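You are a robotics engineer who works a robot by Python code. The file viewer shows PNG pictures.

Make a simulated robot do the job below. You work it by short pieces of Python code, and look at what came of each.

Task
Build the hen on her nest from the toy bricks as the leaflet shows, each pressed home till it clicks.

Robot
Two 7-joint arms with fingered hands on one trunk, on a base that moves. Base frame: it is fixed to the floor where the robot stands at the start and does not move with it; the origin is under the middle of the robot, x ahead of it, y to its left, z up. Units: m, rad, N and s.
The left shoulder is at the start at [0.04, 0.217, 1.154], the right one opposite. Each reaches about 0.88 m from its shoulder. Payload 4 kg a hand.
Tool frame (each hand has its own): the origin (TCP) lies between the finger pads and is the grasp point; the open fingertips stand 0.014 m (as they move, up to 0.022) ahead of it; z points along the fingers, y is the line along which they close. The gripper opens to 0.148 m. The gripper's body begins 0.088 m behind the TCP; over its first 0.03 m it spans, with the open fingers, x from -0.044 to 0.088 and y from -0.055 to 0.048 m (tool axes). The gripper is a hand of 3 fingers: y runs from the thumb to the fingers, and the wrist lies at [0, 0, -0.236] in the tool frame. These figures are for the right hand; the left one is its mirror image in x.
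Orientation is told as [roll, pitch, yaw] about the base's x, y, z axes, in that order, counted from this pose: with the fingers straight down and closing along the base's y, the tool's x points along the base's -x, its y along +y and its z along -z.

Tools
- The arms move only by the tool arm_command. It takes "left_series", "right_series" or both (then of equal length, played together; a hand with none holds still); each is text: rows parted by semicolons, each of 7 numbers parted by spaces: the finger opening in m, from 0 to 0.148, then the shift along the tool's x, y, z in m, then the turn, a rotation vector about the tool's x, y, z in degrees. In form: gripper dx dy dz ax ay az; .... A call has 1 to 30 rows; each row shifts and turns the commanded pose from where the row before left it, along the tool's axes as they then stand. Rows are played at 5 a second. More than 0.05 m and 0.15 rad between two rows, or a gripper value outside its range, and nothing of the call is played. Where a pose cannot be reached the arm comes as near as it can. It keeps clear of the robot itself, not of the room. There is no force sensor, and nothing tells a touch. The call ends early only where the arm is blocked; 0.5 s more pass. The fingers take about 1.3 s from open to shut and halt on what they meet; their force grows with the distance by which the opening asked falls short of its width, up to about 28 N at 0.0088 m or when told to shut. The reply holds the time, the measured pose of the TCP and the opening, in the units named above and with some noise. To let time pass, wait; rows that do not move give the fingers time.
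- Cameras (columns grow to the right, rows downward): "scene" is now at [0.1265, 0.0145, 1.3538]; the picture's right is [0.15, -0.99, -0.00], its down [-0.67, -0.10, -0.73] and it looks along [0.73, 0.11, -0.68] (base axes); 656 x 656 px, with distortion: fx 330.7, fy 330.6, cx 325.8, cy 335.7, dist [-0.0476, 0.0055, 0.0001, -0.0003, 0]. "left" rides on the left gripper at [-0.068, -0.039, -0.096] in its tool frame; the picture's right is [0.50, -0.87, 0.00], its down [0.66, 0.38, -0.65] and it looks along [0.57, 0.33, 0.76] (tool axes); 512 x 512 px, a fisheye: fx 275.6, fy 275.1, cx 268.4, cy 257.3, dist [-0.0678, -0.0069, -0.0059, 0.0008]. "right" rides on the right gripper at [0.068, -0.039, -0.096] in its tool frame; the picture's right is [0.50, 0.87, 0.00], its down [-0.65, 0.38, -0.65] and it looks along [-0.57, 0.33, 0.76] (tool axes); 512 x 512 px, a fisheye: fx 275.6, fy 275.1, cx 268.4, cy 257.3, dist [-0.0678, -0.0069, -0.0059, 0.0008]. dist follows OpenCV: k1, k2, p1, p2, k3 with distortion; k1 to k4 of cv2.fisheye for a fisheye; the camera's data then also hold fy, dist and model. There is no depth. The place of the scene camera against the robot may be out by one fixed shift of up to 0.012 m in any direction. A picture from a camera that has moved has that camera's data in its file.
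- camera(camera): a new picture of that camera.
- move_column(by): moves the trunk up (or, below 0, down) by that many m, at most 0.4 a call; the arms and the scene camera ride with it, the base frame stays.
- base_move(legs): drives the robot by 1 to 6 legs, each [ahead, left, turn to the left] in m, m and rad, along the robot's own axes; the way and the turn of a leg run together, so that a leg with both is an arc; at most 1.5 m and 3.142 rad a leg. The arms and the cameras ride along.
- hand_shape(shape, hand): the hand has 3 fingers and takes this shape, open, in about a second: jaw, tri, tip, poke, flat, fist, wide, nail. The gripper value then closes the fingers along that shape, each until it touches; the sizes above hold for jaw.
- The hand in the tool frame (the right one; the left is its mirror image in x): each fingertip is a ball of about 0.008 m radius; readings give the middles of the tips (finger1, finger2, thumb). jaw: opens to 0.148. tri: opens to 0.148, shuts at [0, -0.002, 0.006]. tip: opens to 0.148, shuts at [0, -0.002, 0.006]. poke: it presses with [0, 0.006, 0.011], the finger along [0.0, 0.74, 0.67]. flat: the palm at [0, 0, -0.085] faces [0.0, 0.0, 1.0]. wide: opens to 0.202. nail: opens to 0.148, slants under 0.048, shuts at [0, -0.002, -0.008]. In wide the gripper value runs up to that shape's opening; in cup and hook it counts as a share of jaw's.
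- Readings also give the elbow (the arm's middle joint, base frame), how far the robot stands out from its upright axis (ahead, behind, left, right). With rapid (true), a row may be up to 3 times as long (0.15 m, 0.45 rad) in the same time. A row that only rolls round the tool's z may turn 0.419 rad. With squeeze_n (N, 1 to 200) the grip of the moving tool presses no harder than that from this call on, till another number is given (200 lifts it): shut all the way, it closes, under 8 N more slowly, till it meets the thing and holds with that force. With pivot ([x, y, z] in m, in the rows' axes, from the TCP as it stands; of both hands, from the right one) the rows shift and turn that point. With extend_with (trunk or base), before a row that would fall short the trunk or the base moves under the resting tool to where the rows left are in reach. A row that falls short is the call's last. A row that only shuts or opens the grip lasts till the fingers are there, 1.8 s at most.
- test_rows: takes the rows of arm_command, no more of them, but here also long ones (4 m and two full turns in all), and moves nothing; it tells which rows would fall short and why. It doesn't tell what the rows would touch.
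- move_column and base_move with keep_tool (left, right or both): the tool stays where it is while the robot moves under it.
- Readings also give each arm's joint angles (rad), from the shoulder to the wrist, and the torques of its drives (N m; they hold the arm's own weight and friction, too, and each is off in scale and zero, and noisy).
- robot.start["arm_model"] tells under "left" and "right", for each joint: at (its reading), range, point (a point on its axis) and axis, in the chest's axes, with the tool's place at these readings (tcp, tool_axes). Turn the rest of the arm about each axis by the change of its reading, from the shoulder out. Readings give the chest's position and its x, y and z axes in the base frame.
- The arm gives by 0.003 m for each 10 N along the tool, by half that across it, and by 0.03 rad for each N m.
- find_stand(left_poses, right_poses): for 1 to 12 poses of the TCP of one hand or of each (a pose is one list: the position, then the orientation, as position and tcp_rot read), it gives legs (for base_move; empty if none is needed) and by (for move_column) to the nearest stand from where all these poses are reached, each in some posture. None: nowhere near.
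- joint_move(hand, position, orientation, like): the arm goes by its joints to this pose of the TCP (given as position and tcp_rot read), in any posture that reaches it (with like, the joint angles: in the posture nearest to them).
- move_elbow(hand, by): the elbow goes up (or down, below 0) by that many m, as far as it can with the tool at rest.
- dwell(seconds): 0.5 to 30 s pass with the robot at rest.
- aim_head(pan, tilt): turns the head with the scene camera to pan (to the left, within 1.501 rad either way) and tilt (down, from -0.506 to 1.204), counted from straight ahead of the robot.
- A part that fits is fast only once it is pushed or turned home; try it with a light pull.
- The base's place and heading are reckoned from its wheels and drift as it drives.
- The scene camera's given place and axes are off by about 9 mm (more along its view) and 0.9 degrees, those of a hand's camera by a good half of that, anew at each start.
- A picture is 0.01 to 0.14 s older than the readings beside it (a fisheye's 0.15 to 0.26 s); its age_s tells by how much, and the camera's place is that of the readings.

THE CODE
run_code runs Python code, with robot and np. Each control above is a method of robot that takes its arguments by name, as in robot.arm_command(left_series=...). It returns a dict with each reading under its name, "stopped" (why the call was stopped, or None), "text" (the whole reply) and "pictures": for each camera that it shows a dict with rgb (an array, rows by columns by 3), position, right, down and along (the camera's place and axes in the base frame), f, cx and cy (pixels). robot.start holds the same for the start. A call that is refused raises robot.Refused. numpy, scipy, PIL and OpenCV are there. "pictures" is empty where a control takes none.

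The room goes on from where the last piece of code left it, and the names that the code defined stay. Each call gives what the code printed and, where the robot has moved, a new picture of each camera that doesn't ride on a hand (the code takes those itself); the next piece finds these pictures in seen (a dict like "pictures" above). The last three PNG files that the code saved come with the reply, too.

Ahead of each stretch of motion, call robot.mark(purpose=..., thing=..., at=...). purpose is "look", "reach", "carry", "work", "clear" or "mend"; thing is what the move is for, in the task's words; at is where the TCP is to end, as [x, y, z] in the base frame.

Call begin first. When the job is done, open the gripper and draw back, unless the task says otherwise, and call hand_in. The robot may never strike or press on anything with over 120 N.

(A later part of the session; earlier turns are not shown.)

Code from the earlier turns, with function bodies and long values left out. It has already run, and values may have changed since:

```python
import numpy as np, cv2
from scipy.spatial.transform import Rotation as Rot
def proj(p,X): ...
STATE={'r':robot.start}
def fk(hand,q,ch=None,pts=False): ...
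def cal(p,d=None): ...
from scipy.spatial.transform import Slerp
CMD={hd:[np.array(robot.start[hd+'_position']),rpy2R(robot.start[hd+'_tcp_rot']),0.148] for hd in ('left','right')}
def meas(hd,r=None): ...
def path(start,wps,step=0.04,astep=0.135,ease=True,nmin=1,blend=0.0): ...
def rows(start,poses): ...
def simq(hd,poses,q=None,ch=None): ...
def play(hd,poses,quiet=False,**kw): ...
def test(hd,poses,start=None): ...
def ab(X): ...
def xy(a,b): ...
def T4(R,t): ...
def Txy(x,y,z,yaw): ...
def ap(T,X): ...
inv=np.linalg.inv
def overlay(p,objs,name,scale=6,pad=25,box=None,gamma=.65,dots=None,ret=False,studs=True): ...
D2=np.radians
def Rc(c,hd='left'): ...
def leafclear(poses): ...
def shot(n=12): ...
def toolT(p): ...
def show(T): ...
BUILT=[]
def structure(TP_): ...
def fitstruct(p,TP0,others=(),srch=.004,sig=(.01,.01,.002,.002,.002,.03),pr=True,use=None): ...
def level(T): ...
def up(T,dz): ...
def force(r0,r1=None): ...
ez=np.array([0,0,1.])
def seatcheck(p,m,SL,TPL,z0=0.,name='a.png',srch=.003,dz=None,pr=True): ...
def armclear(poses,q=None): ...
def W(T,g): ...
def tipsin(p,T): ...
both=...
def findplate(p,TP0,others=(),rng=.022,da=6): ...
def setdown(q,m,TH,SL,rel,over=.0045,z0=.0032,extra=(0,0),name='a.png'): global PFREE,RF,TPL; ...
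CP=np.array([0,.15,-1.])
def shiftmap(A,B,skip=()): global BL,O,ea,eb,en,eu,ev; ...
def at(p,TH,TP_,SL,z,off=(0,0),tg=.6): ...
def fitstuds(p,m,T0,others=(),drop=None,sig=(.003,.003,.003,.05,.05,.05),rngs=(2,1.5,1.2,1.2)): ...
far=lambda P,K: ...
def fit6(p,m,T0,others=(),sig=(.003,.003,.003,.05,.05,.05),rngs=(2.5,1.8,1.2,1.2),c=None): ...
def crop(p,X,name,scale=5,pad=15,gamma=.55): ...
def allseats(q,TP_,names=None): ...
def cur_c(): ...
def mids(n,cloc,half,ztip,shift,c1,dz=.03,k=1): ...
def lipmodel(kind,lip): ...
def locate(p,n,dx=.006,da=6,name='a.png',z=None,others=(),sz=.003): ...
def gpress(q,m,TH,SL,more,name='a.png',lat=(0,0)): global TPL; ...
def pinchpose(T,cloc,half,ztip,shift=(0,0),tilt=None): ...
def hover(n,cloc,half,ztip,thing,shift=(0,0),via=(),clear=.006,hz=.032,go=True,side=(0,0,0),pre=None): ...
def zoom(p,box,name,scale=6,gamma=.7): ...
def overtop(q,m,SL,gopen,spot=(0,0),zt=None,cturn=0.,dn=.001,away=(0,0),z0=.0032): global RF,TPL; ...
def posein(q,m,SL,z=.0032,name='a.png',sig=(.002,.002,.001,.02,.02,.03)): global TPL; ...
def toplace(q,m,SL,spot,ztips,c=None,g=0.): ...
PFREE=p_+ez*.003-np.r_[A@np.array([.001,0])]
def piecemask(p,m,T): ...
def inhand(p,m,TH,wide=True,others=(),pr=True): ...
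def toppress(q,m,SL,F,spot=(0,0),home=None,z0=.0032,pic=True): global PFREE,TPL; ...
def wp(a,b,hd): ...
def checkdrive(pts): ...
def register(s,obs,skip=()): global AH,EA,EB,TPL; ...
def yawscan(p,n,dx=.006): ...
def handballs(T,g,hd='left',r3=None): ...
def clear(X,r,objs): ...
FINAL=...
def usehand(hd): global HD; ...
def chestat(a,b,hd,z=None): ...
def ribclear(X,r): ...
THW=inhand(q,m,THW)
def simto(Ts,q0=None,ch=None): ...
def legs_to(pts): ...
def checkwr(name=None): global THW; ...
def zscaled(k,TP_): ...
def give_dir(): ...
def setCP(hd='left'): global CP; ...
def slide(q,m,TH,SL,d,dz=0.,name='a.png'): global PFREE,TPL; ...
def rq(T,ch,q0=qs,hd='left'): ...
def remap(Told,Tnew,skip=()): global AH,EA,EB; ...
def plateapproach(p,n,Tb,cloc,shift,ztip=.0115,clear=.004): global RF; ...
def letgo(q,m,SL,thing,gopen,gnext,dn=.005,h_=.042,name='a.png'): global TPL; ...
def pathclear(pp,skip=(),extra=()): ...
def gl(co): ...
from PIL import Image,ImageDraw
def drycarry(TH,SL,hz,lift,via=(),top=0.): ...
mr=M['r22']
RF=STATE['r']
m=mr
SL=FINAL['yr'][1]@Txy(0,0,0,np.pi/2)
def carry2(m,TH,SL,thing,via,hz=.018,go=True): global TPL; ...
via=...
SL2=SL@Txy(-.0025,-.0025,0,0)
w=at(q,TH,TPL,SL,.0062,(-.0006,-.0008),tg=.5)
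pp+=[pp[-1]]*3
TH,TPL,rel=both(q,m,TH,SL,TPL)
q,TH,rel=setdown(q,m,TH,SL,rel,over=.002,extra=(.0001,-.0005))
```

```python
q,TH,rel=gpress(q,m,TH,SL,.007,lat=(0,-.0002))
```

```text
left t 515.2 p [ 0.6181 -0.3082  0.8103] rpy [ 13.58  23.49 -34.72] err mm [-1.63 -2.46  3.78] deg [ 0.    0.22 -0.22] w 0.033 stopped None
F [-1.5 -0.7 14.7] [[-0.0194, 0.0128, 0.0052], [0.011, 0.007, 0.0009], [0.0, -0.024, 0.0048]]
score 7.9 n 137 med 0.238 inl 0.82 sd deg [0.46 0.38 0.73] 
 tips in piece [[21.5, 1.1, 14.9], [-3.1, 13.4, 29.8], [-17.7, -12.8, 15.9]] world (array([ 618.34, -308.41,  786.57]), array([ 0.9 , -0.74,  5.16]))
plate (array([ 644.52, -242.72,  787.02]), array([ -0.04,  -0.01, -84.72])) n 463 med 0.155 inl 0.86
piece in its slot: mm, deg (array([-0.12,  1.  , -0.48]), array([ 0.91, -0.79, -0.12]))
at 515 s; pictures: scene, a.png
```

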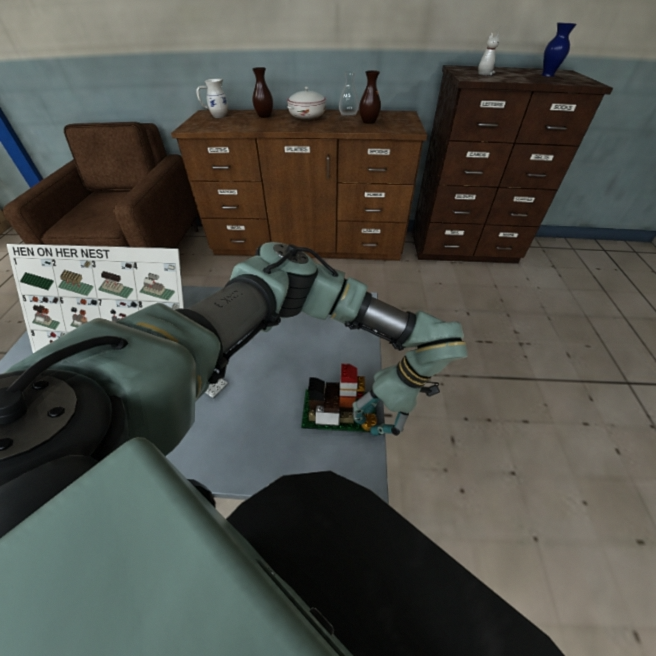

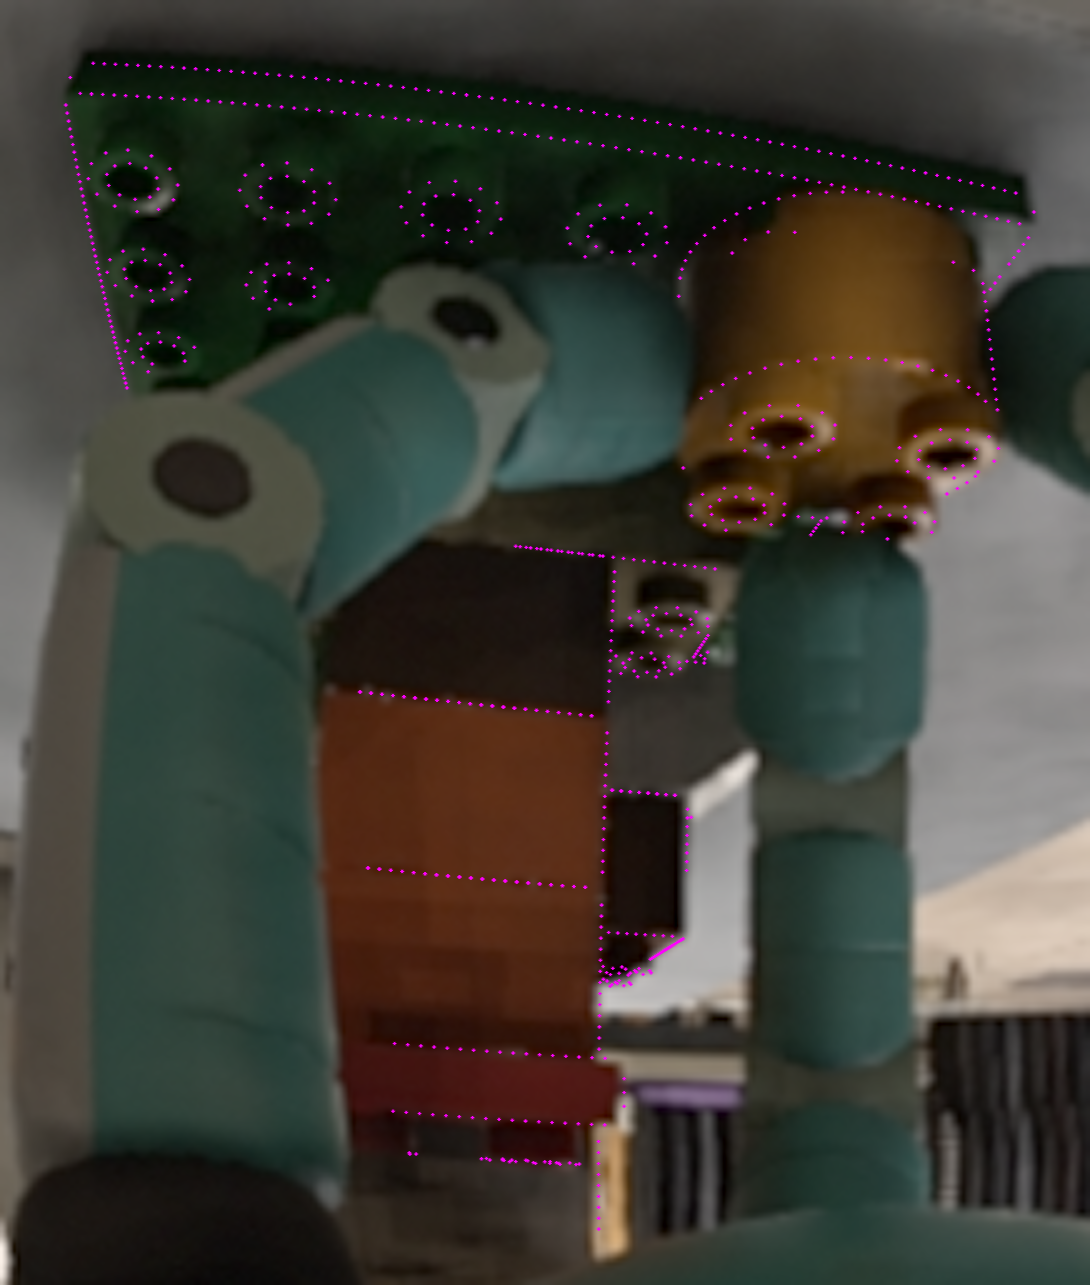

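```python
def overtilt(q,m,SL,gopen,dn,go=True,zt=.0385):
    global RF,TPL
    p,R,g=CMD[HD];Tw=TPL@SL;Tp=toolT(q);P0=PFREE-ez*dn
    az=(30 if HD=='left' else 150);u=np.array([np.cos(D2(az)),np.sin(D2(az)),0]);low=ap(Tp,-u*.003+[0,0,.006])
    top=P0+ap(Tw,[0,0,zt])-low;P1=P0+ez*(top[2]-P0[2])*.9
    pp=[(P0,R,g),(P0,R,(g+gopen)/2),(P0+ez*.0005,R,gopen),(P0+ez*.007,R,gopen),(P1,R,gopen),(top,R,gopen*.7),(top,R,0.),(top,R,0.)]
    objs=[(n_,m_,TPL@S_) for n_,m_,S_ in BUILT];dT=Tp[:3,3]-P0
    print((top-P0).round(4),[clear(*handballs(T4(Tp[:3,:3],P_+dT),g_,HD),objs)[:2] for P_,R_,g_ in pp],clear(*handballs(T4(Tp[:3,:3],top+dT-ez*.006),0,HD),objs))
    if not go: return q
    play(HD,pp,squeeze_n=15);RF=STATE['r']
    q=shot(10);TPL=level(fitstruct(q,TPL,[(m,Tw)],.004));print('tips in slot',tipsin(q,TPL@SL))
    overlay(q,structure(TPL)+[(m,TPL@SL)],'a.png',4,12);return q
print(PFREE,CMD['left'][0],meas('left')[0])
q=overtilt(q,m,SL,.043,.0045,go=False)
```

```text
[ 0.6193 -0.307   0.8155] [ 0.6197 -0.3057  0.8065] [ 0.6181 -0.3082  0.8103]
[ 0.0009 -0.0022  0.0208] [(np.float64(0.0032), 'tanC'), (np.float64(0.0026), 'tanC'), (np.float64(0.0039), 'tanC'), (np.float64(0.0063), 'yelp'), (np.float64(0.0094), 'yelp'), (np.float64(0.009), 'yelp'), (np.float64(0.0075), 'yelp'), (np.float64(0.0075), 'yelp')] (np.float64(0.0063), 'yelp', 21)
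at 515 s; pictures: none, as the robot has not moved
```

```python
q=overtilt(q,m,SL,.043,.0045)
```

```text
[ 0.0009 -0.0022  0.0208] [(np.float64(0.0032), 'tanC'), (np.float64(0.0026), 'tanC'), (np.float64(0.0039), 'tanC'), (np.float64(0.0063), 'yelp'), (np.float64(0.0094), 'yelp'), (np.float64(0.009), 'yelp'), (np.float64(0.0075), 'yelp'), (np.float64(0.0075), 'yelp')] (np.float64(0.0063), 'yelp', 21)
left t 519.5 p [ 0.6187 -0.3085  0.8309] rpy [ 13.75  23.43 -34.55] err mm [-1.46  0.75 -0.91] deg [ 0.1   0.09 -0.11] w 0.0 stopped None
plate (array([ 645.59, -243.43,  785.24]), array([ -0.06,  -0.02, -84.33])) n 672 med 0.14 inl 0.94
tips in slot [[5.9, 3.1, 37.5], [-2.8, 9.2, 43.0], [-4.9, -1.1, 37.9]]
at 520 s; pictures: scene, a.png
```

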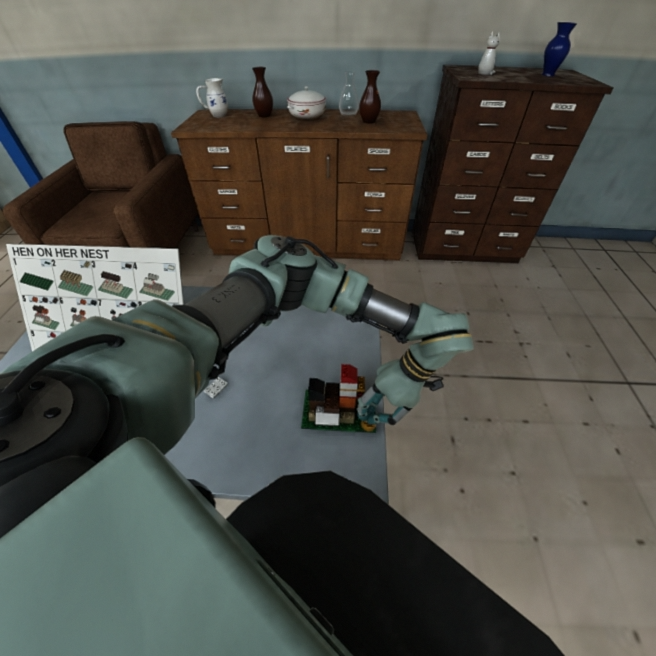

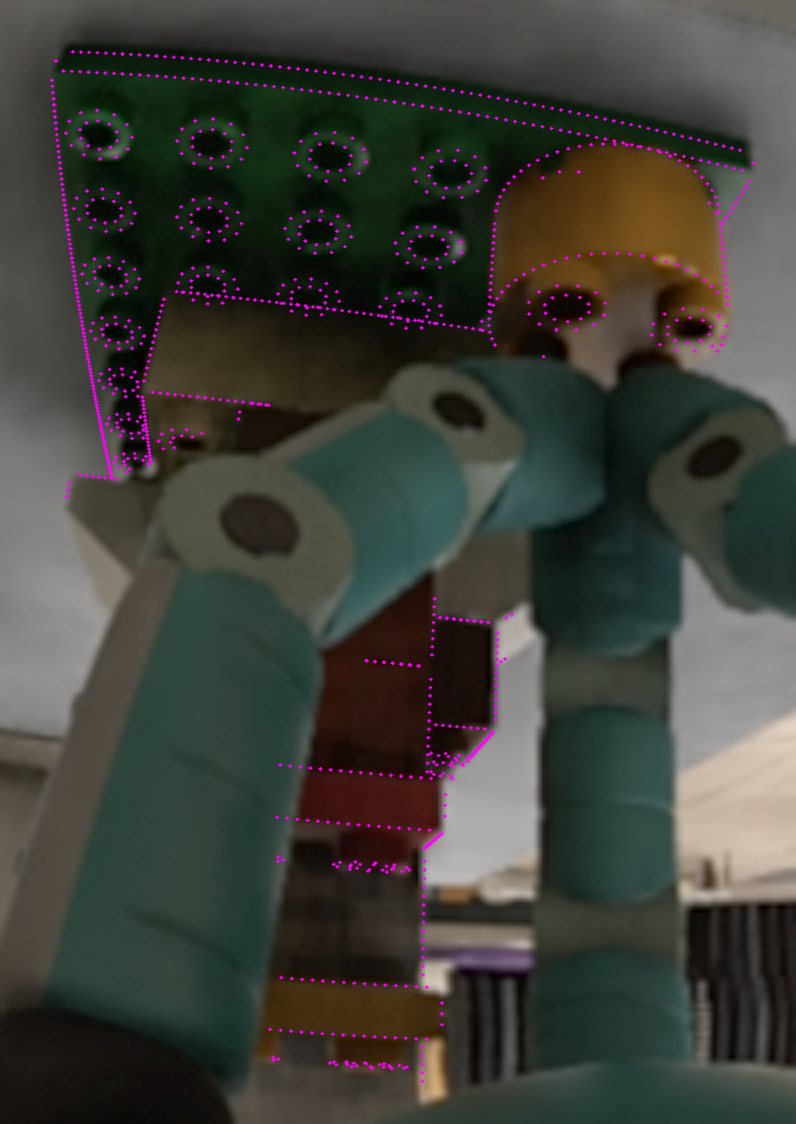

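```python
q=toppress(q,m,SL,20,(-.0011,.0027),home=.0345,z0=0.)
```

```text
left t 520.6 p [ 0.6172 -0.3114  0.8227] rpy [ 13.75  23.55 -34.38] err mm [-2.96 -2.34  3.66] deg [0.17 0.18 0.06] w 0.0 stopped None
plate (array([ 644.9 , -243.28,  785.73]), array([ -0.1 ,  -0.01, -84.39])) n 655 med 0.147 inl 0.89
F [-2.   1.3 15. ] tips in slot [[5.1, 2.4, 31.5], [-3.5, 8.1, 36.0], [-4.5, -0.8, 31.2]]
at 521 s; pictures: scene, a.png
```

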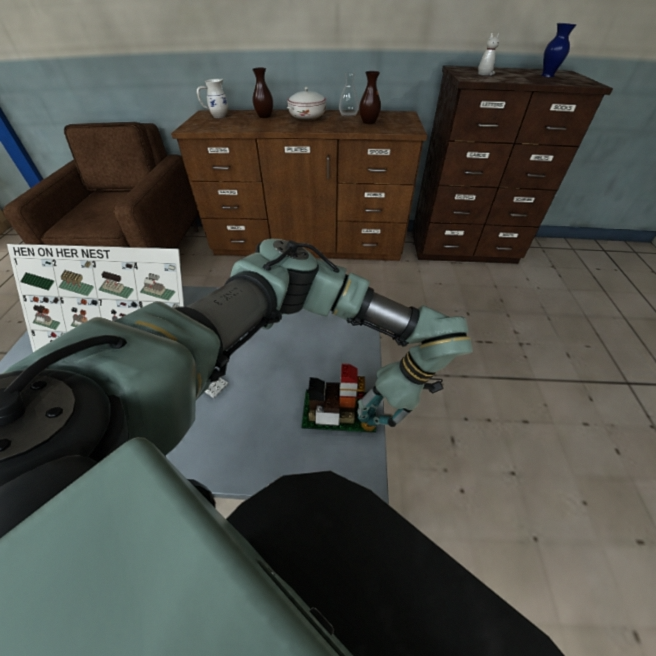

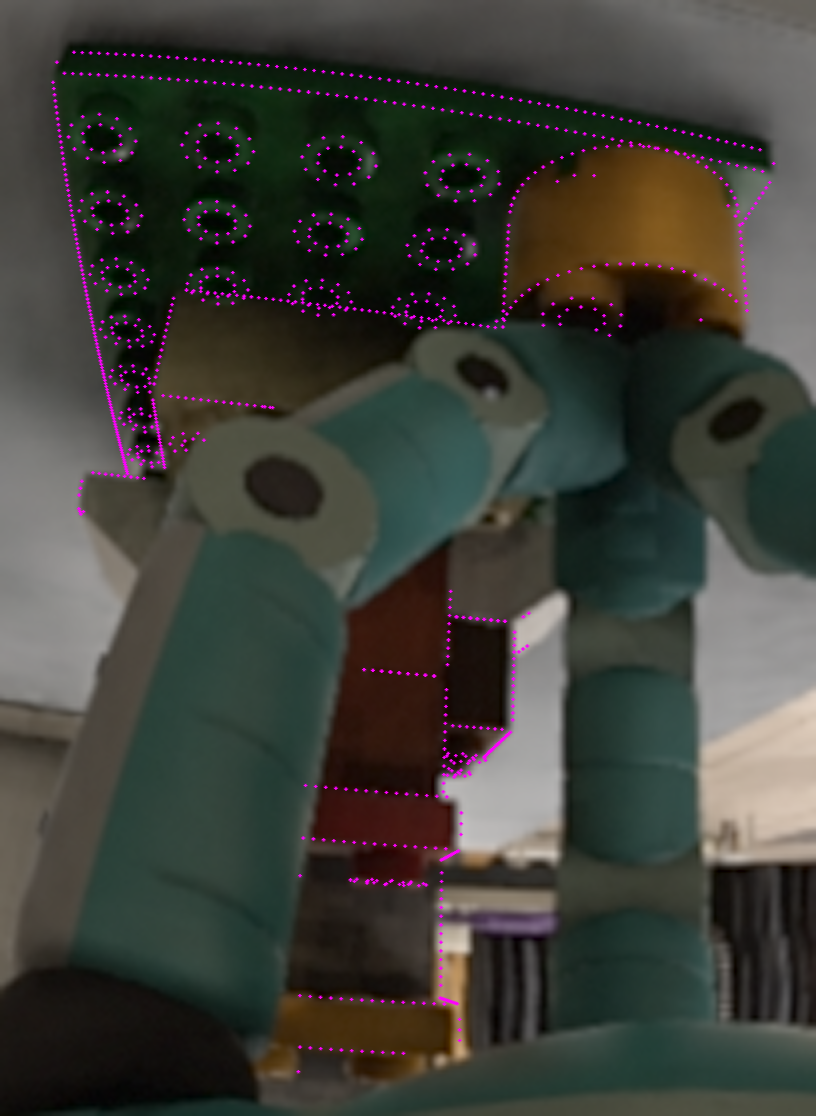

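```python
P_,R_,g_=CMD['left']
play('left',[(P_+CP*.003,R_,g_)]*3);print(force(RF).round(1))
robot.mark(purpose='clear',thing='yellow egg',at=list(map(float,meas('left')[0]+[0,0,.03])))
aw=TPL[:3,:3]@np.array([.010,-.006,0]);P0_=PFREE-ez*.0015
pp=[(P0_-ez*.004,R_,0.),(P0_+ez*.002,R_,0.),(P0_+ez*.012+aw*.4,R_,.01),(P0_+ez*.024+aw,R_,.03),(P0_+ez*.028+aw,R_,.04),(P0_+ez*.028+aw,R_,.04)]
print(pathclear(pp))
play('left',pp);q=shot(12);TP_,rel=seatcheck(q,m,SL,TPL,0.,name='a.png',srch=.004);TPL=level(TP_)
```

```text
left t 521.3 p [ 0.6173 -0.3117  0.8223] rpy [ 13.75  23.38 -34.55] err mm [-3.01 -3.13  6.26] deg [ 0.07  0.04 -0.11] w 0.0 stopped None
[-3.1  1.5 24.8]
[(6, 'yelp'), (7, 'yelp'), (12, 'yelp'), (18, 'yelp'), (19, 'yelp'), (19, 'yelp')]
left t 523.0 p [ 0.6123 -0.3204  0.8538] rpy [ 13.75  23.49 -34.61] err mm [-2.48  0.47  0.46] deg [ 0.13  0.13 -0.17] w 0.0407 stopped None
plate (array([ 642.51, -242.11,  785.86]), array([ -0.17,  -0.02, -84.18])) n 763 med 0.142 inl 0.89
score 9.5 n 177 inl 0.88 in slot: mm, deg (array([ 0.03,  0.15, -0.39]), array([-0.39, -0.54,  0.03])) bottom z -0.6..-0.2
at 523 s; pictures: scene, a.png
```

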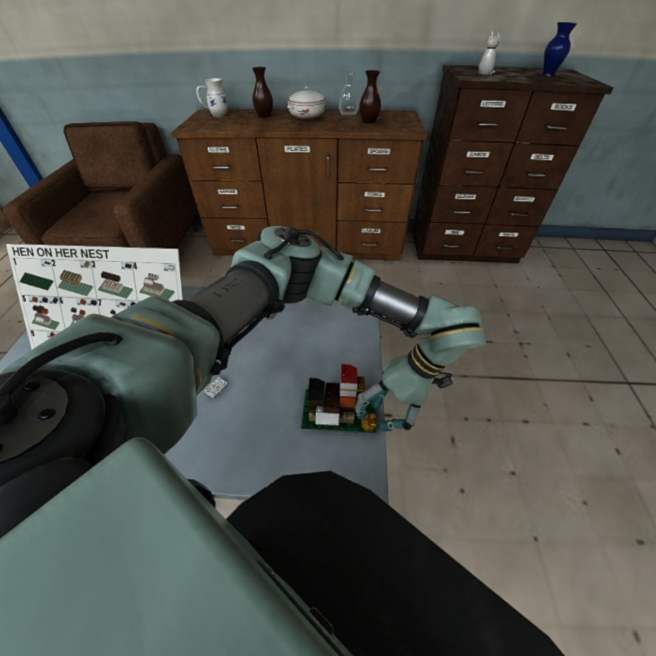

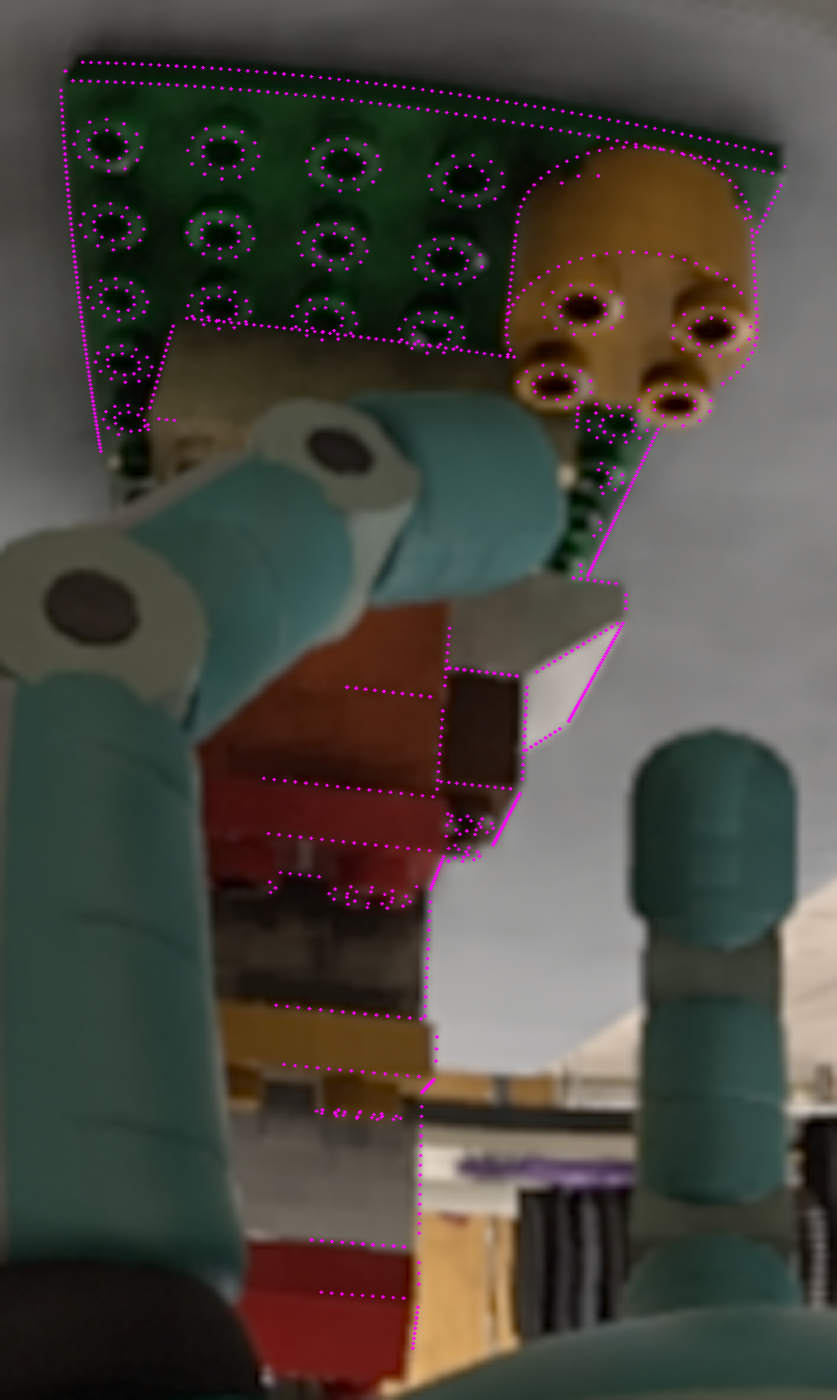

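```python
BUILT.append(('yr',m,SL));BW=[(n_,m_,TPL@S_) for n_,m_,S_ in BUILT]
P_,R_,g_=CMD['left'];cL=D2(cur_c())
restL=(np.r_[xy(.03,.33),.97],Rc(cL+D2(25)),.07)
vL=(np.r_[xy(.065,.05),.925],Slerp([0,1],Rot.from_matrix([R_,restL[1]]))(.2).as_matrix(),.05)
ppL=path(CMD['left'],[vL,restL],blend=1.);print(len(ppL),pathclear(ppL),leafclear(ppL).min(),armclear(ppL),test('left',ppL))
checkwr();usehand('right')
SLw=FINAL['wr'][1];Tf=TPL@SLw@inv(THW);u_=(inv(TPL)@Tf)[:3,:3]@np.array([np.cos(D2(150)),np.sin(D2(150)),0]);print(np.degrees(np.arctan2(u_[1],u_[0]))%360,np.degrees(np.arcsin(u_[2])))
print([clear(*handballs(up(Tf,z_),g2,'right',r3),BW) for z_,g2,r3 in ((.018,.033,.012),(.003,.033,.012),(0,.033,.012),(0,.041,None),(.02,.041,None))])
Tt=TPL@SLw@Txy(.003,.003,.02,0)@inv(THW);P_,R_,g_=CMD['right'];sl_=Slerp([0,1],Rot.from_matrix([R_,Tt[:3,:3]]))
viaR=[(Tt[:3,3]+TPL[:3,:3]@np.array([.085,.0,.075]),sl_(.9).as_matrix(),g_),(Tt[:3,3]+TPL[:3,:3]@np.array([.02,.008,.022]),Tt[:3,:3],g_)]
ppR=path(CMD['right'],viaR+[W(Tt,g_)],blend=.8);print(len(ppR),pathclear(ppR),simq('right',ppR)[0][-1].round(2))
n_=max(len(ppL),len(ppR)+3);A_=ppL+[ppL[-1]]*(n_-len(ppL));B_=[tuple(CMD['right'])]*(n_-len(ppR))+ppR
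print(robot.test_rows(left_series=rows(CMD['left'],A_+[A_[-1]]),right_series=rows(CMD['right'],B_+[W(Tf,g_)]))['text'][:700])
usehand('left')
```

```text
12 [(19, 'redp'), (20, 'yelp'), (35, 'yelp'), (37, 'reds'), (45, 'reds'), (61, 'reds'), (88, 'blks'), (109, 'blks'), (138, 'blks'), (172, 'blks'), (196, 'blks'), (206, 'blks')] 0.26127280429595656 (np.float64(0.174), array([ 1.05,  1.98, -1.53,  2.49, -2.39,  1.5 , -0.71]), np.float64(0.1862)) left hand would fall short: row 7, 8, 9, 10, 11, 12 (row 7: joint 4 at its end (1 is at the shoulder); short by 0.021 m and 0.035 rad; the last pose is in reach with the trunk moved by -0.3 m; with extend_with the robot looks for a place from which the rows are in reach)
score 8.4 n 129 med 0.19 inl 0.81 sd deg [0.37 0.38 0.64] 
 tips in piece [[-3.2, -21.9, 13.8], [-17.3, 4.9, 28.5], [9.3, 18.4, 14.4]] world (array([ 302.78, -722.54,  938.66]), array([  -0.65,    1.01, -139.49]))
wr in hand, change (array([-1.22,  0.11,  0.74]), array([-2.04,  1.85, -0.97]))
162.31967713991781 24.24296747209289
[(np.float64(0.0083), 'yelp', 21), (np.float64(0.0), 'yr', 10), (np.float64(-0.0019), 'yr', 10), (np.float64(-0.004200000000000001), 'yr', 10), (np.float64(0.0094), 'yr', 13)]
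18 [(475, 'yr'), (438, 'yr'), (402, 'yr'), (367, 'yr'), (332, 'yr'), (298, 'yr'), (264, 'yr'), (232, 'yr'), (198, 'yelp'), (166, 'yelp'), (137, 'yelp'), (112, 'yelp'), (89, 'yelp'), (67, 'yelp'), (43, 'yelp'), (24, 'yelp'), (18, 'yelp'), (13, 'yelp')] [ 1.07 -0.29 -1.41  0.8  -2.19  1.37  0.8 ]
left hand would fall short: row 7, 8, 9, 10, 11, 12 (row 7: joint 4 at its end (1 is at the shoulder); short by 0.021 m and 0.035 rad; the last pose is in reach with the trunk moved by -0.3 m; with extend_with the robot looks for a place from which the rows are in reach)
left fingertips at the last pose, as now bent (base frame): [[0.485, -0.022, 0.964], [0.438, -0.013, 0.964], [0.452, -0.058, 0.964]]
right fingertips at the last pose, as now bent (base frame): [[0.658, -0.302, 0.8], [0.683, -0.286, 0.814], [0.699, -0.312, 0.8]]
at 523 s; pictures: scene
```

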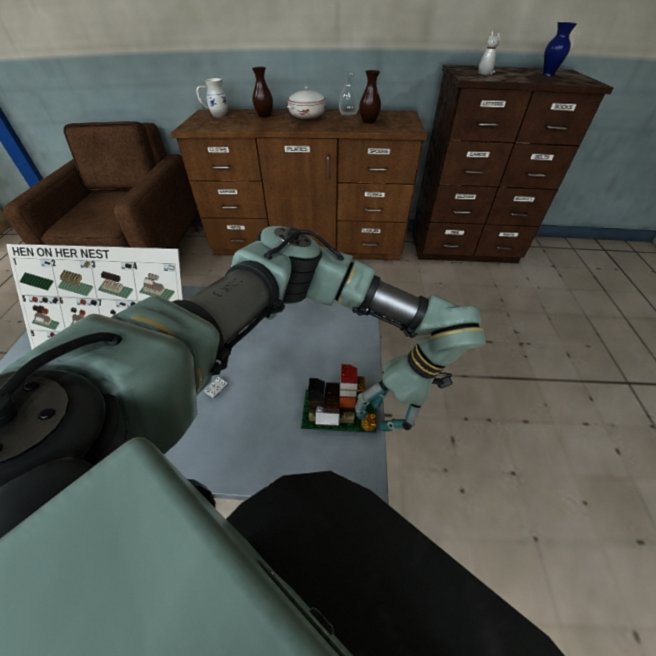

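```python
def eggdist(X):
    L=ap(inv(TPL@FINAL['yr'][1]),X);cyl=lambda c,r,h:np.hypot(np.maximum(0,np.hypot(L[:,0]-c[0],L[:,1]-c[1])-r),np.maximum(0,L[:,2]-h))
    return np.min([cyl((0,0),.016,.0192)]+[cyl((x,y),.0048,.0233) for x in(-.008,.008) for y in (-.008,.008)],0)
for z_,g2 in ((.003,.031),(0,.031),(.001,.037),(.002,.040),(.006,.042)):
    X,r=handballs(up(Tf,z_),g2,'right',.012);d_=eggdist(X)[6:18];print(z_,g2,(d_*1000).round(1))
print((ap(inv(TPL),handballs(Tf,.031,'right',.012)[0][[6,11,17]])*1000).round(1))
usehand('right');qr=shot(8);X,r=handballs(toolT(qr),.031,'right',.012);usehand('left')
c_=cal(qr);im=Image.fromarray(np.clip(255*(qr['rgb']/255)**.6,0,255).astype('uint8')).resize((1280,1280),Image.BICUBIC);dr=ImageDraw.Draw(im)
cam=toolT(qr)
for i in (6,8,10,11,14,17,42,44,46,47,50,53):
    v=X[i]-qr['position'];v/=np.linalg.norm(v);e1=np.cross(v,ez);e1/=np.linalg.norm(e1);e2=np.cross(v,e1)
    uv=proj(c_,np.array([X[i]+r[i]*(e1*np.cos(t)+e2*np.sin(t)) for t in np.linspace(0,6.28,50)]))
    for u_,v_ in uv: x_,y_=(u_+.5)*2.5,(v_+.5)*2.5;dr.ellipse([x_-1,y_-1,x_+1,y_+1],fill=(255,0,255))
im.save('a.png')
```

```text
0.003 0.031 [31.9 25.7 20.  15.3 13.3 13.7 13.7 15.6 18.1 20.9 24.  27.2]
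0 0.031 [29.  22.8 17.1 12.7 11.6 12.5 12.5 15.  17.8 20.9 24.  27.2]
0.001 0.037 [29.9 23.5 17.6 12.5 10.  10.5 10.5 12.5 15.2 18.1 21.2 24.3]
0.002 0.04 [30.8 24.3 18.4 13.   9.7  9.9  9.9 11.5 13.9 16.8 19.8 22.8]
0.006 0.042 [34.6 28.2 22.2 16.7 12.4 11.4 11.4 12.4 13.9 16.1 18.9 21.9]
[[ 85.2 -26.2  51. ]
 [ 68.8  -4.4  22.9]
 [ 61.1  11.1  13.3]]
at 523 s; pictures: a.png
```

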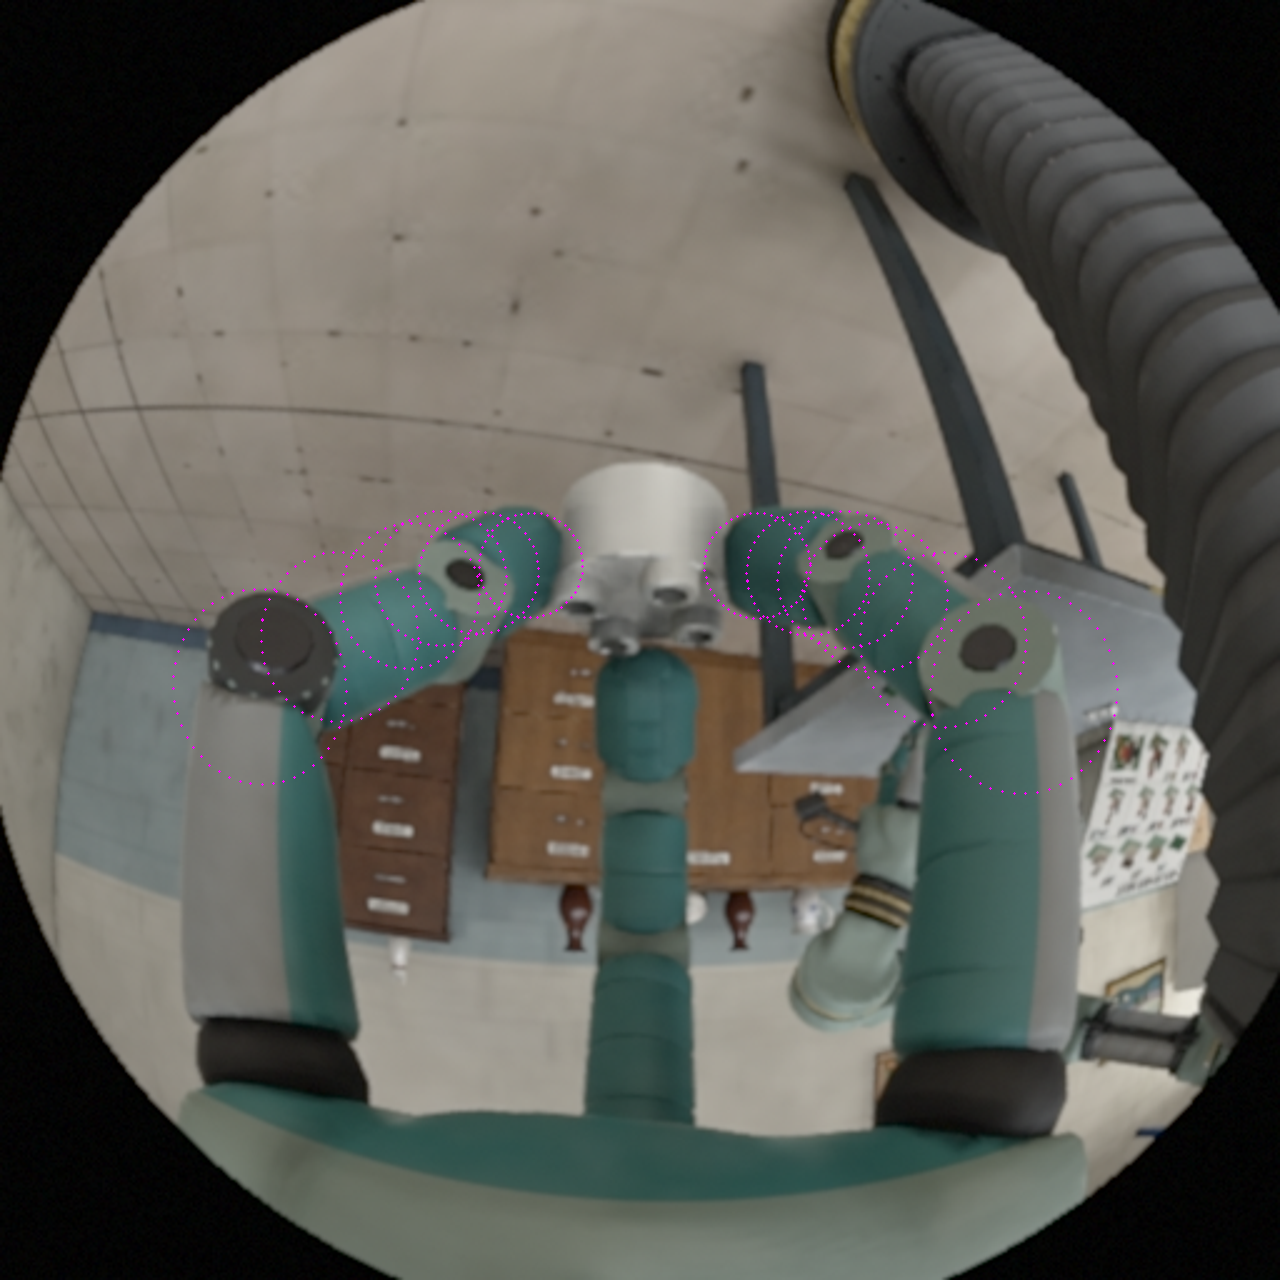

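```python
P_,R_,g_=CMD['left'];restL=(np.r_[xy(.17,.33),.985],Rc(cL+D2(10)),.07);sl_=Slerp([0,1],Rot.from_matrix([R_,restL[1]]))
viaL=[(P_+TPL[:3,:3]@np.array([.008,-.03,.065]),sl_(.05).as_matrix(),.05),(np.r_[xy(.125,.10),.99],sl_(.35).as_matrix(),.06)]
ppL=path(CMD['left'],viaL+[restL],blend=1.);print(len(ppL),pathclear(ppL),leafclear(ppL).min(),armclear(ppL),test('left',ppL))
n_=len(ppR)+3;A_=ppL+[ppL[-1]]*(n_-len(ppL));B_=[tuple(CMD['right'])]*0+ppR+[ppR[-1]]*3
QL=simq('left',A_)[0];QR=simq('right',B_)[0];o=[]
for i in range(n_):
    XL,rL=handballs(T4(A_[i][1],A_[i][0]),.05,'left');XR,rR=handballs(T4(B_[i][1],B_[i][0]),.03,'right')
    o.append(round((np.linalg.norm(XL[:,None]-XR[None],axis=2)-rL[:,None]-rR[None]).min(),3))
print('hand-hand',o)
print(robot.test_rows(left_series=rows(CMD['left'],A_+[A_[-1]]),right_series=rows(CMD['right'],B_+[W(Tf,CMD['right'][2])]))['text'][:500])
p_,R2,PP,AX=fk('right',QR[-1],None,True);print('right arm joints (a,b,z)',np.c_[ab(np.array(PP)[:,:2]),np.array(PP)[:,2]].round(2).tolist())
```

```text
13 [(23, 'redp'), (25, 'yelp'), (23, 'yelp'), (10, 'reds'), (19, 'reds'), (32, 'reds'), (55, 'reds'), (80, 'reds'), (98, 'blks'), (109, 'blks'), (129, 'blks'), (146, 'blks'), (153, 'blks')] 0.17584249618595227 (np.float64(0.203), array([ 1.38,  1.75, -1.54,  2.39, -2.19,  1.73, -1.39]), np.float64(0.0)) every row is in reach
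hand-hand [np.float64(0.353), np.float64(0.311), np.float64(0.281), np.float64(0.262), np.float64(0.251), np.float64(0.248), np.float64(0.25), np.float64(0.255), np.float64(0.264), np.float64(0.276), np.float64(0.29), np.float64(0.295), np.float64(0.286), np.float64(0.268), np.float64(0.253), np.float64(0.243), np.float64(0.236), np.float64(0.233), np.float64(0.233), np.float64(0.233), np.float64(0.233)]
every row is in reach
left fingertips at the last pose, as now bent (base frame): [[0.625, -0.013, 0.979], [0.582, 0.008, 0.979], [0.585, -0.04, 0.979]]
right fingertips at the last pose, as now bent (base frame): [[0.658, -0.302, 0.8], [0.683, -0.286, 0.814], [0.699, -0.312, 0.8]]
right arm joints (a,b,z) [[-0.35, -0.01, 1.25], [-0.39, -0.06, 1.25], [-0.3, -0.1, 1.2], [-0.07, -0.14, 1.09], [0.02, -0.13, 1.07], [0.19, -0.05, 1.04], [0.2, -0.03, 0.99]]
at 523 s; pictures: scene
```

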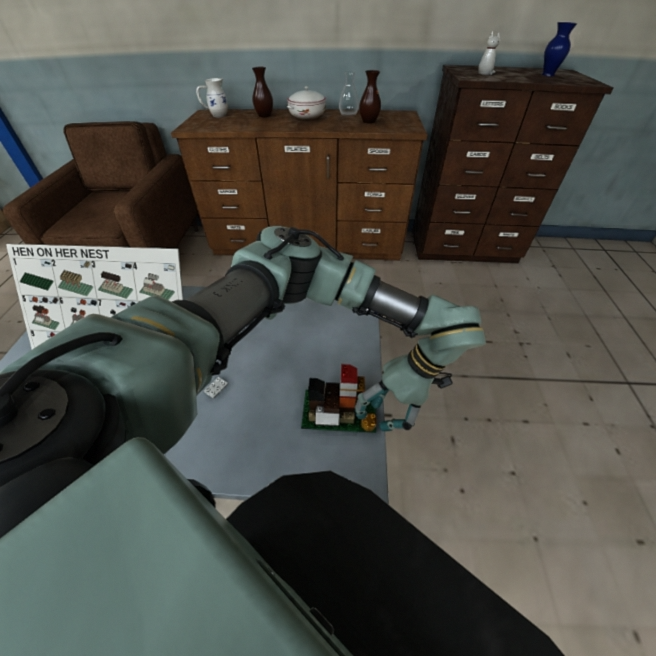

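```python
P_,R_,g_=CMD['left']
viaL=[(P_+TPL[:3,:3]@np.array([.014,-.038,.085]),sl_(.05).as_matrix(),.05),(np.r_[xy(.118,.10),1.0],sl_(.35).as_matrix(),.06)]
ppL=path(CMD['left'],viaL+[restL],blend=1.);t=test('left',ppL);pc=pathclear(ppL);print(pc,t)
assert 'every row' in t and min(a for a,b in pc)>=18
robot.mark(purpose='clear',thing='yellow egg',at=list(map(float,restL[0])))
play('left',ppL+[ppL[-1]])
```

```text
[(24, 'redp'), (31, 'yelp'), (37, 'yelp'), (29, 'reds'), (29, 'reds'), (39, 'reds'), (55, 'reds'), (82, 'reds'), (101, 'blks'), (111, 'blks'), (129, 'blks'), (146, 'blks'), (153, 'blks')] every row is in reach
left t 526.8 p [ 0.6017 -0.0141  0.9851] rpy [  0.34   0.17 -27.33] err mm [2.24 0.33 0.1 ] deg [ 0.38 -0.01  0.1 ] w 0.0698 stopped None
at 527 s; pictures: scene
```

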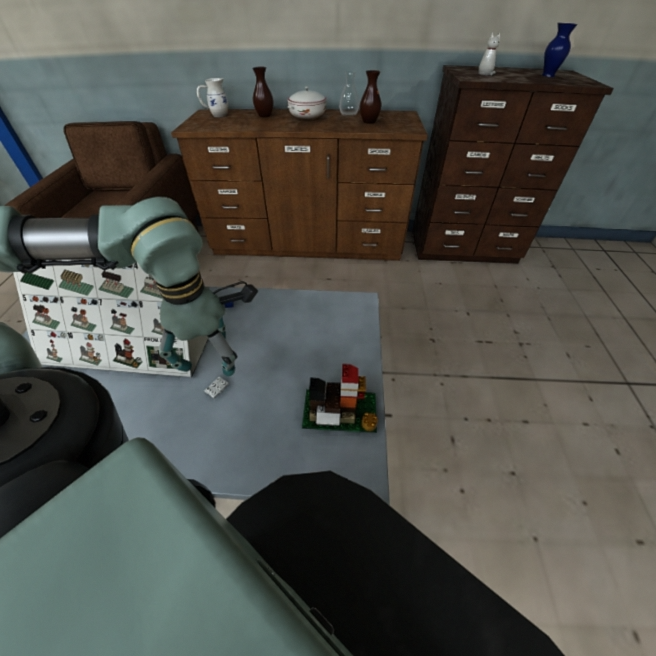

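```python
usehand('right');m=mr;SL=SLw;TH=THW.copy()
Tt=TPL@SL@Txy(.004,.003,.021,0)@inv(TH);P_,R_,g_=CMD['right'];sl_=Slerp([0,1],Rot.from_matrix([R_,Tt[:3,:3]]))
viaR=[(Tt[:3,3]+TPL[:3,:3]@np.array([.085,.0,.075]),sl_(.9).as_matrix(),g_),(Tt[:3,3]+TPL[:3,:3]@np.array([.02,.008,.022]),Tt[:3,:3],g_)]
ppR=path(CMD['right'],viaR+[W(Tt,g_)],step=.035,blend=.8);ppR+=[ppR[-1]]*3;t=test('right',ppR);print(len(ppR),t,pathclear(ppR)[-8:],g_)
assert 'every row' in t
robot.mark(purpose='carry',thing='white egg',at=list(map(float,(TPL@SL@inv(TH))[:3,3])))
play('right',ppR,squeeze_n=7);print(STATE['r']['right_joint angles'],STATE['r']['right_fingertips'])
q=shot();TPL_left=TPL.copy();TH=inhand(q,m,TH,True,structure(TPL))
TPL=level(findplate(q,TPL,[(m,toolT(q)@TH)],.009,3));TH,TPL,rel=both(q,m,TH,SL,TPL,False,.003)
```

```text
23 every row is in reach [(61, 'yelp'), (39, 'yelp'), (24, 'yelp'), (18, 'yelp'), (13, 'yelp'), (13, 'yelp'), (13, 'yelp'), (13, 'yelp')] 0.026
right t 532.0 p [ 0.684  -0.3015  0.8292] rpy [ 11.75 -21.37  45.49] err mm [-0.62  0.19 -1.61] deg [-0.03 -0.06 -0.21] w 0.0319 stopped None
[1.091, -0.255, -1.454, 0.876, -2.155, 1.346, 0.86] [[0.0206, 0.0126, 0.0055], [-0.0122, 0.0071, 0.0014], [0.0001, -0.0226, 0.0056]]
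score 10.1 n 136 med 0.189 inl 0.88 sd deg [0.35 0.35 0.67] 
 tips in piece [[-4.0, -21.5, 14.1], [-17.8, 5.4, 28.5], [8.8, 17.1, 14.1]] world (array([ 684.68, -306.86,  804.03]), array([  0.87,  -0.42, -83.85]))
score 9.2 n 132 med 0.186 inl 0.89 sd deg [0.36 0.36 0.68] 
 tips in piece [[-4.1, -21.5, 14.1], [-17.8, 5.5, 28.4], [8.8, 17.1, 14.1]] world (array([ 684.68, -306.86,  804.05]), array([  0.89,  -0.38, -83.82]))
plate (array([ 645.63, -243.67,  785.33]), array([ -0.03,  -0.02, -83.87])) n 633 med 0.186 inl 0.83
piece in its slot: mm, deg (array([ 3.  ,  0.07, 18.71]), array([ 0.92, -0.36,  0.05]))
at 532 s; pictures: scene, a.png
```

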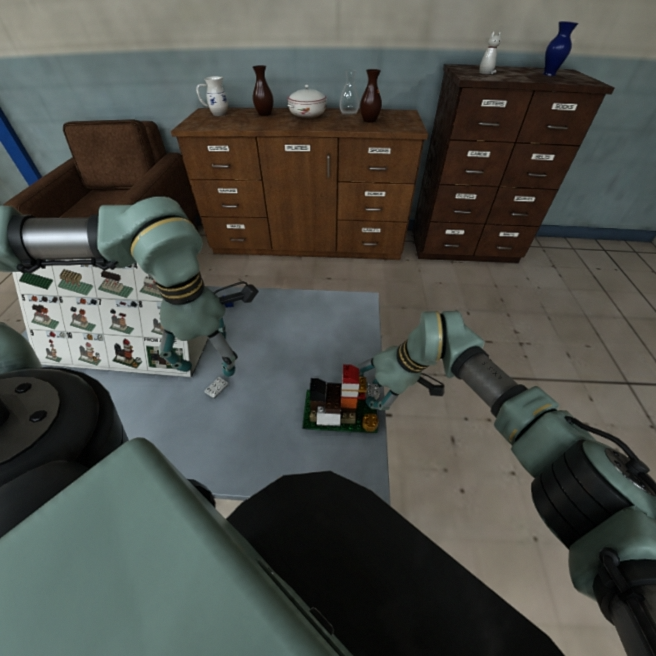

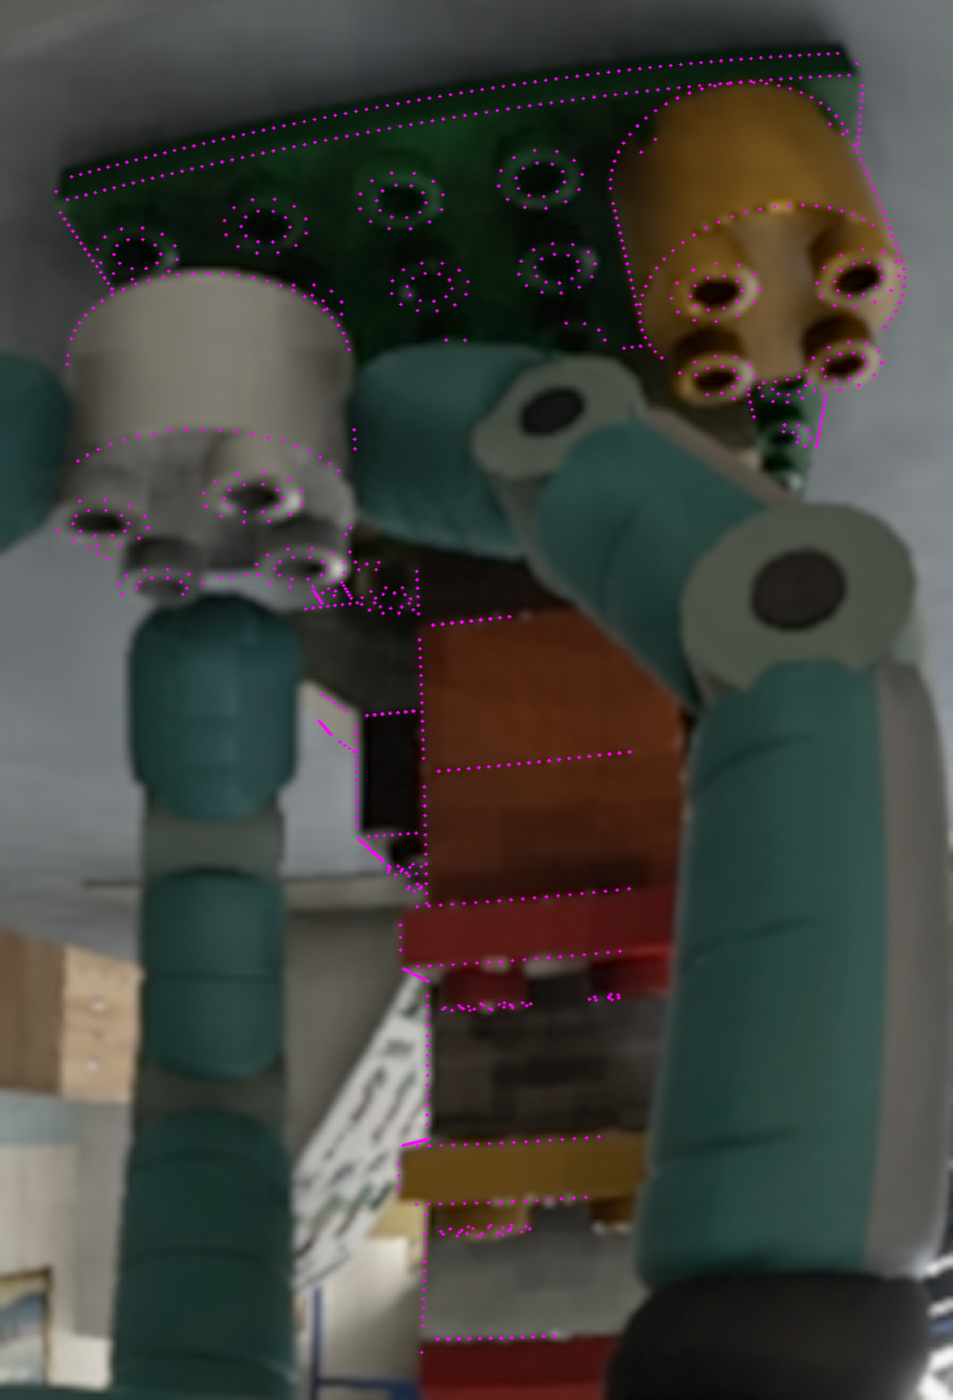

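```python
w=at(q,TH,TPL,SL,.0062,(.0007,.0002),tg=.5)
pp=path(CMD['right'],[w],step=.006,astep=.05,ease=False);pp+=[pp[-1]]*3
play('right',pp);q=shot();TH,TPL,rel=both(q,m,TH,SL,TPL)
```

```text
right t 533.3 p [ 0.6839 -0.3012  0.8185] rpy [ 12.15 -21.03  45.32] err mm [-0.8  -1.75  0.2 ] deg [-0.15 -0.02 -0.18] w 0.0319 stopped None
score 10.0 n 139 med 0.187 inl 0.88 sd deg [0.35 0.32 0.66] 
 tips in piece [[-4.1, -21.5, 14.3], [-17.4, 5.6, 28.8], [9.2, 17.0, 14.3]] world (array([ 684.78, -306.67,  792.82]), array([  0.09,  -0.91, -83.2 ]))
plate (array([ 645.94, -243.58,  785.04]), array([ -0.02,  -0.06, -84.01])) n 510 med 0.147 inl 0.84
piece in its slot: mm, deg (array([2.8 , 0.06, 7.72]), array([ 0.11, -0.85,  0.82]))
at 533 s; pictures: scene, a.png
```

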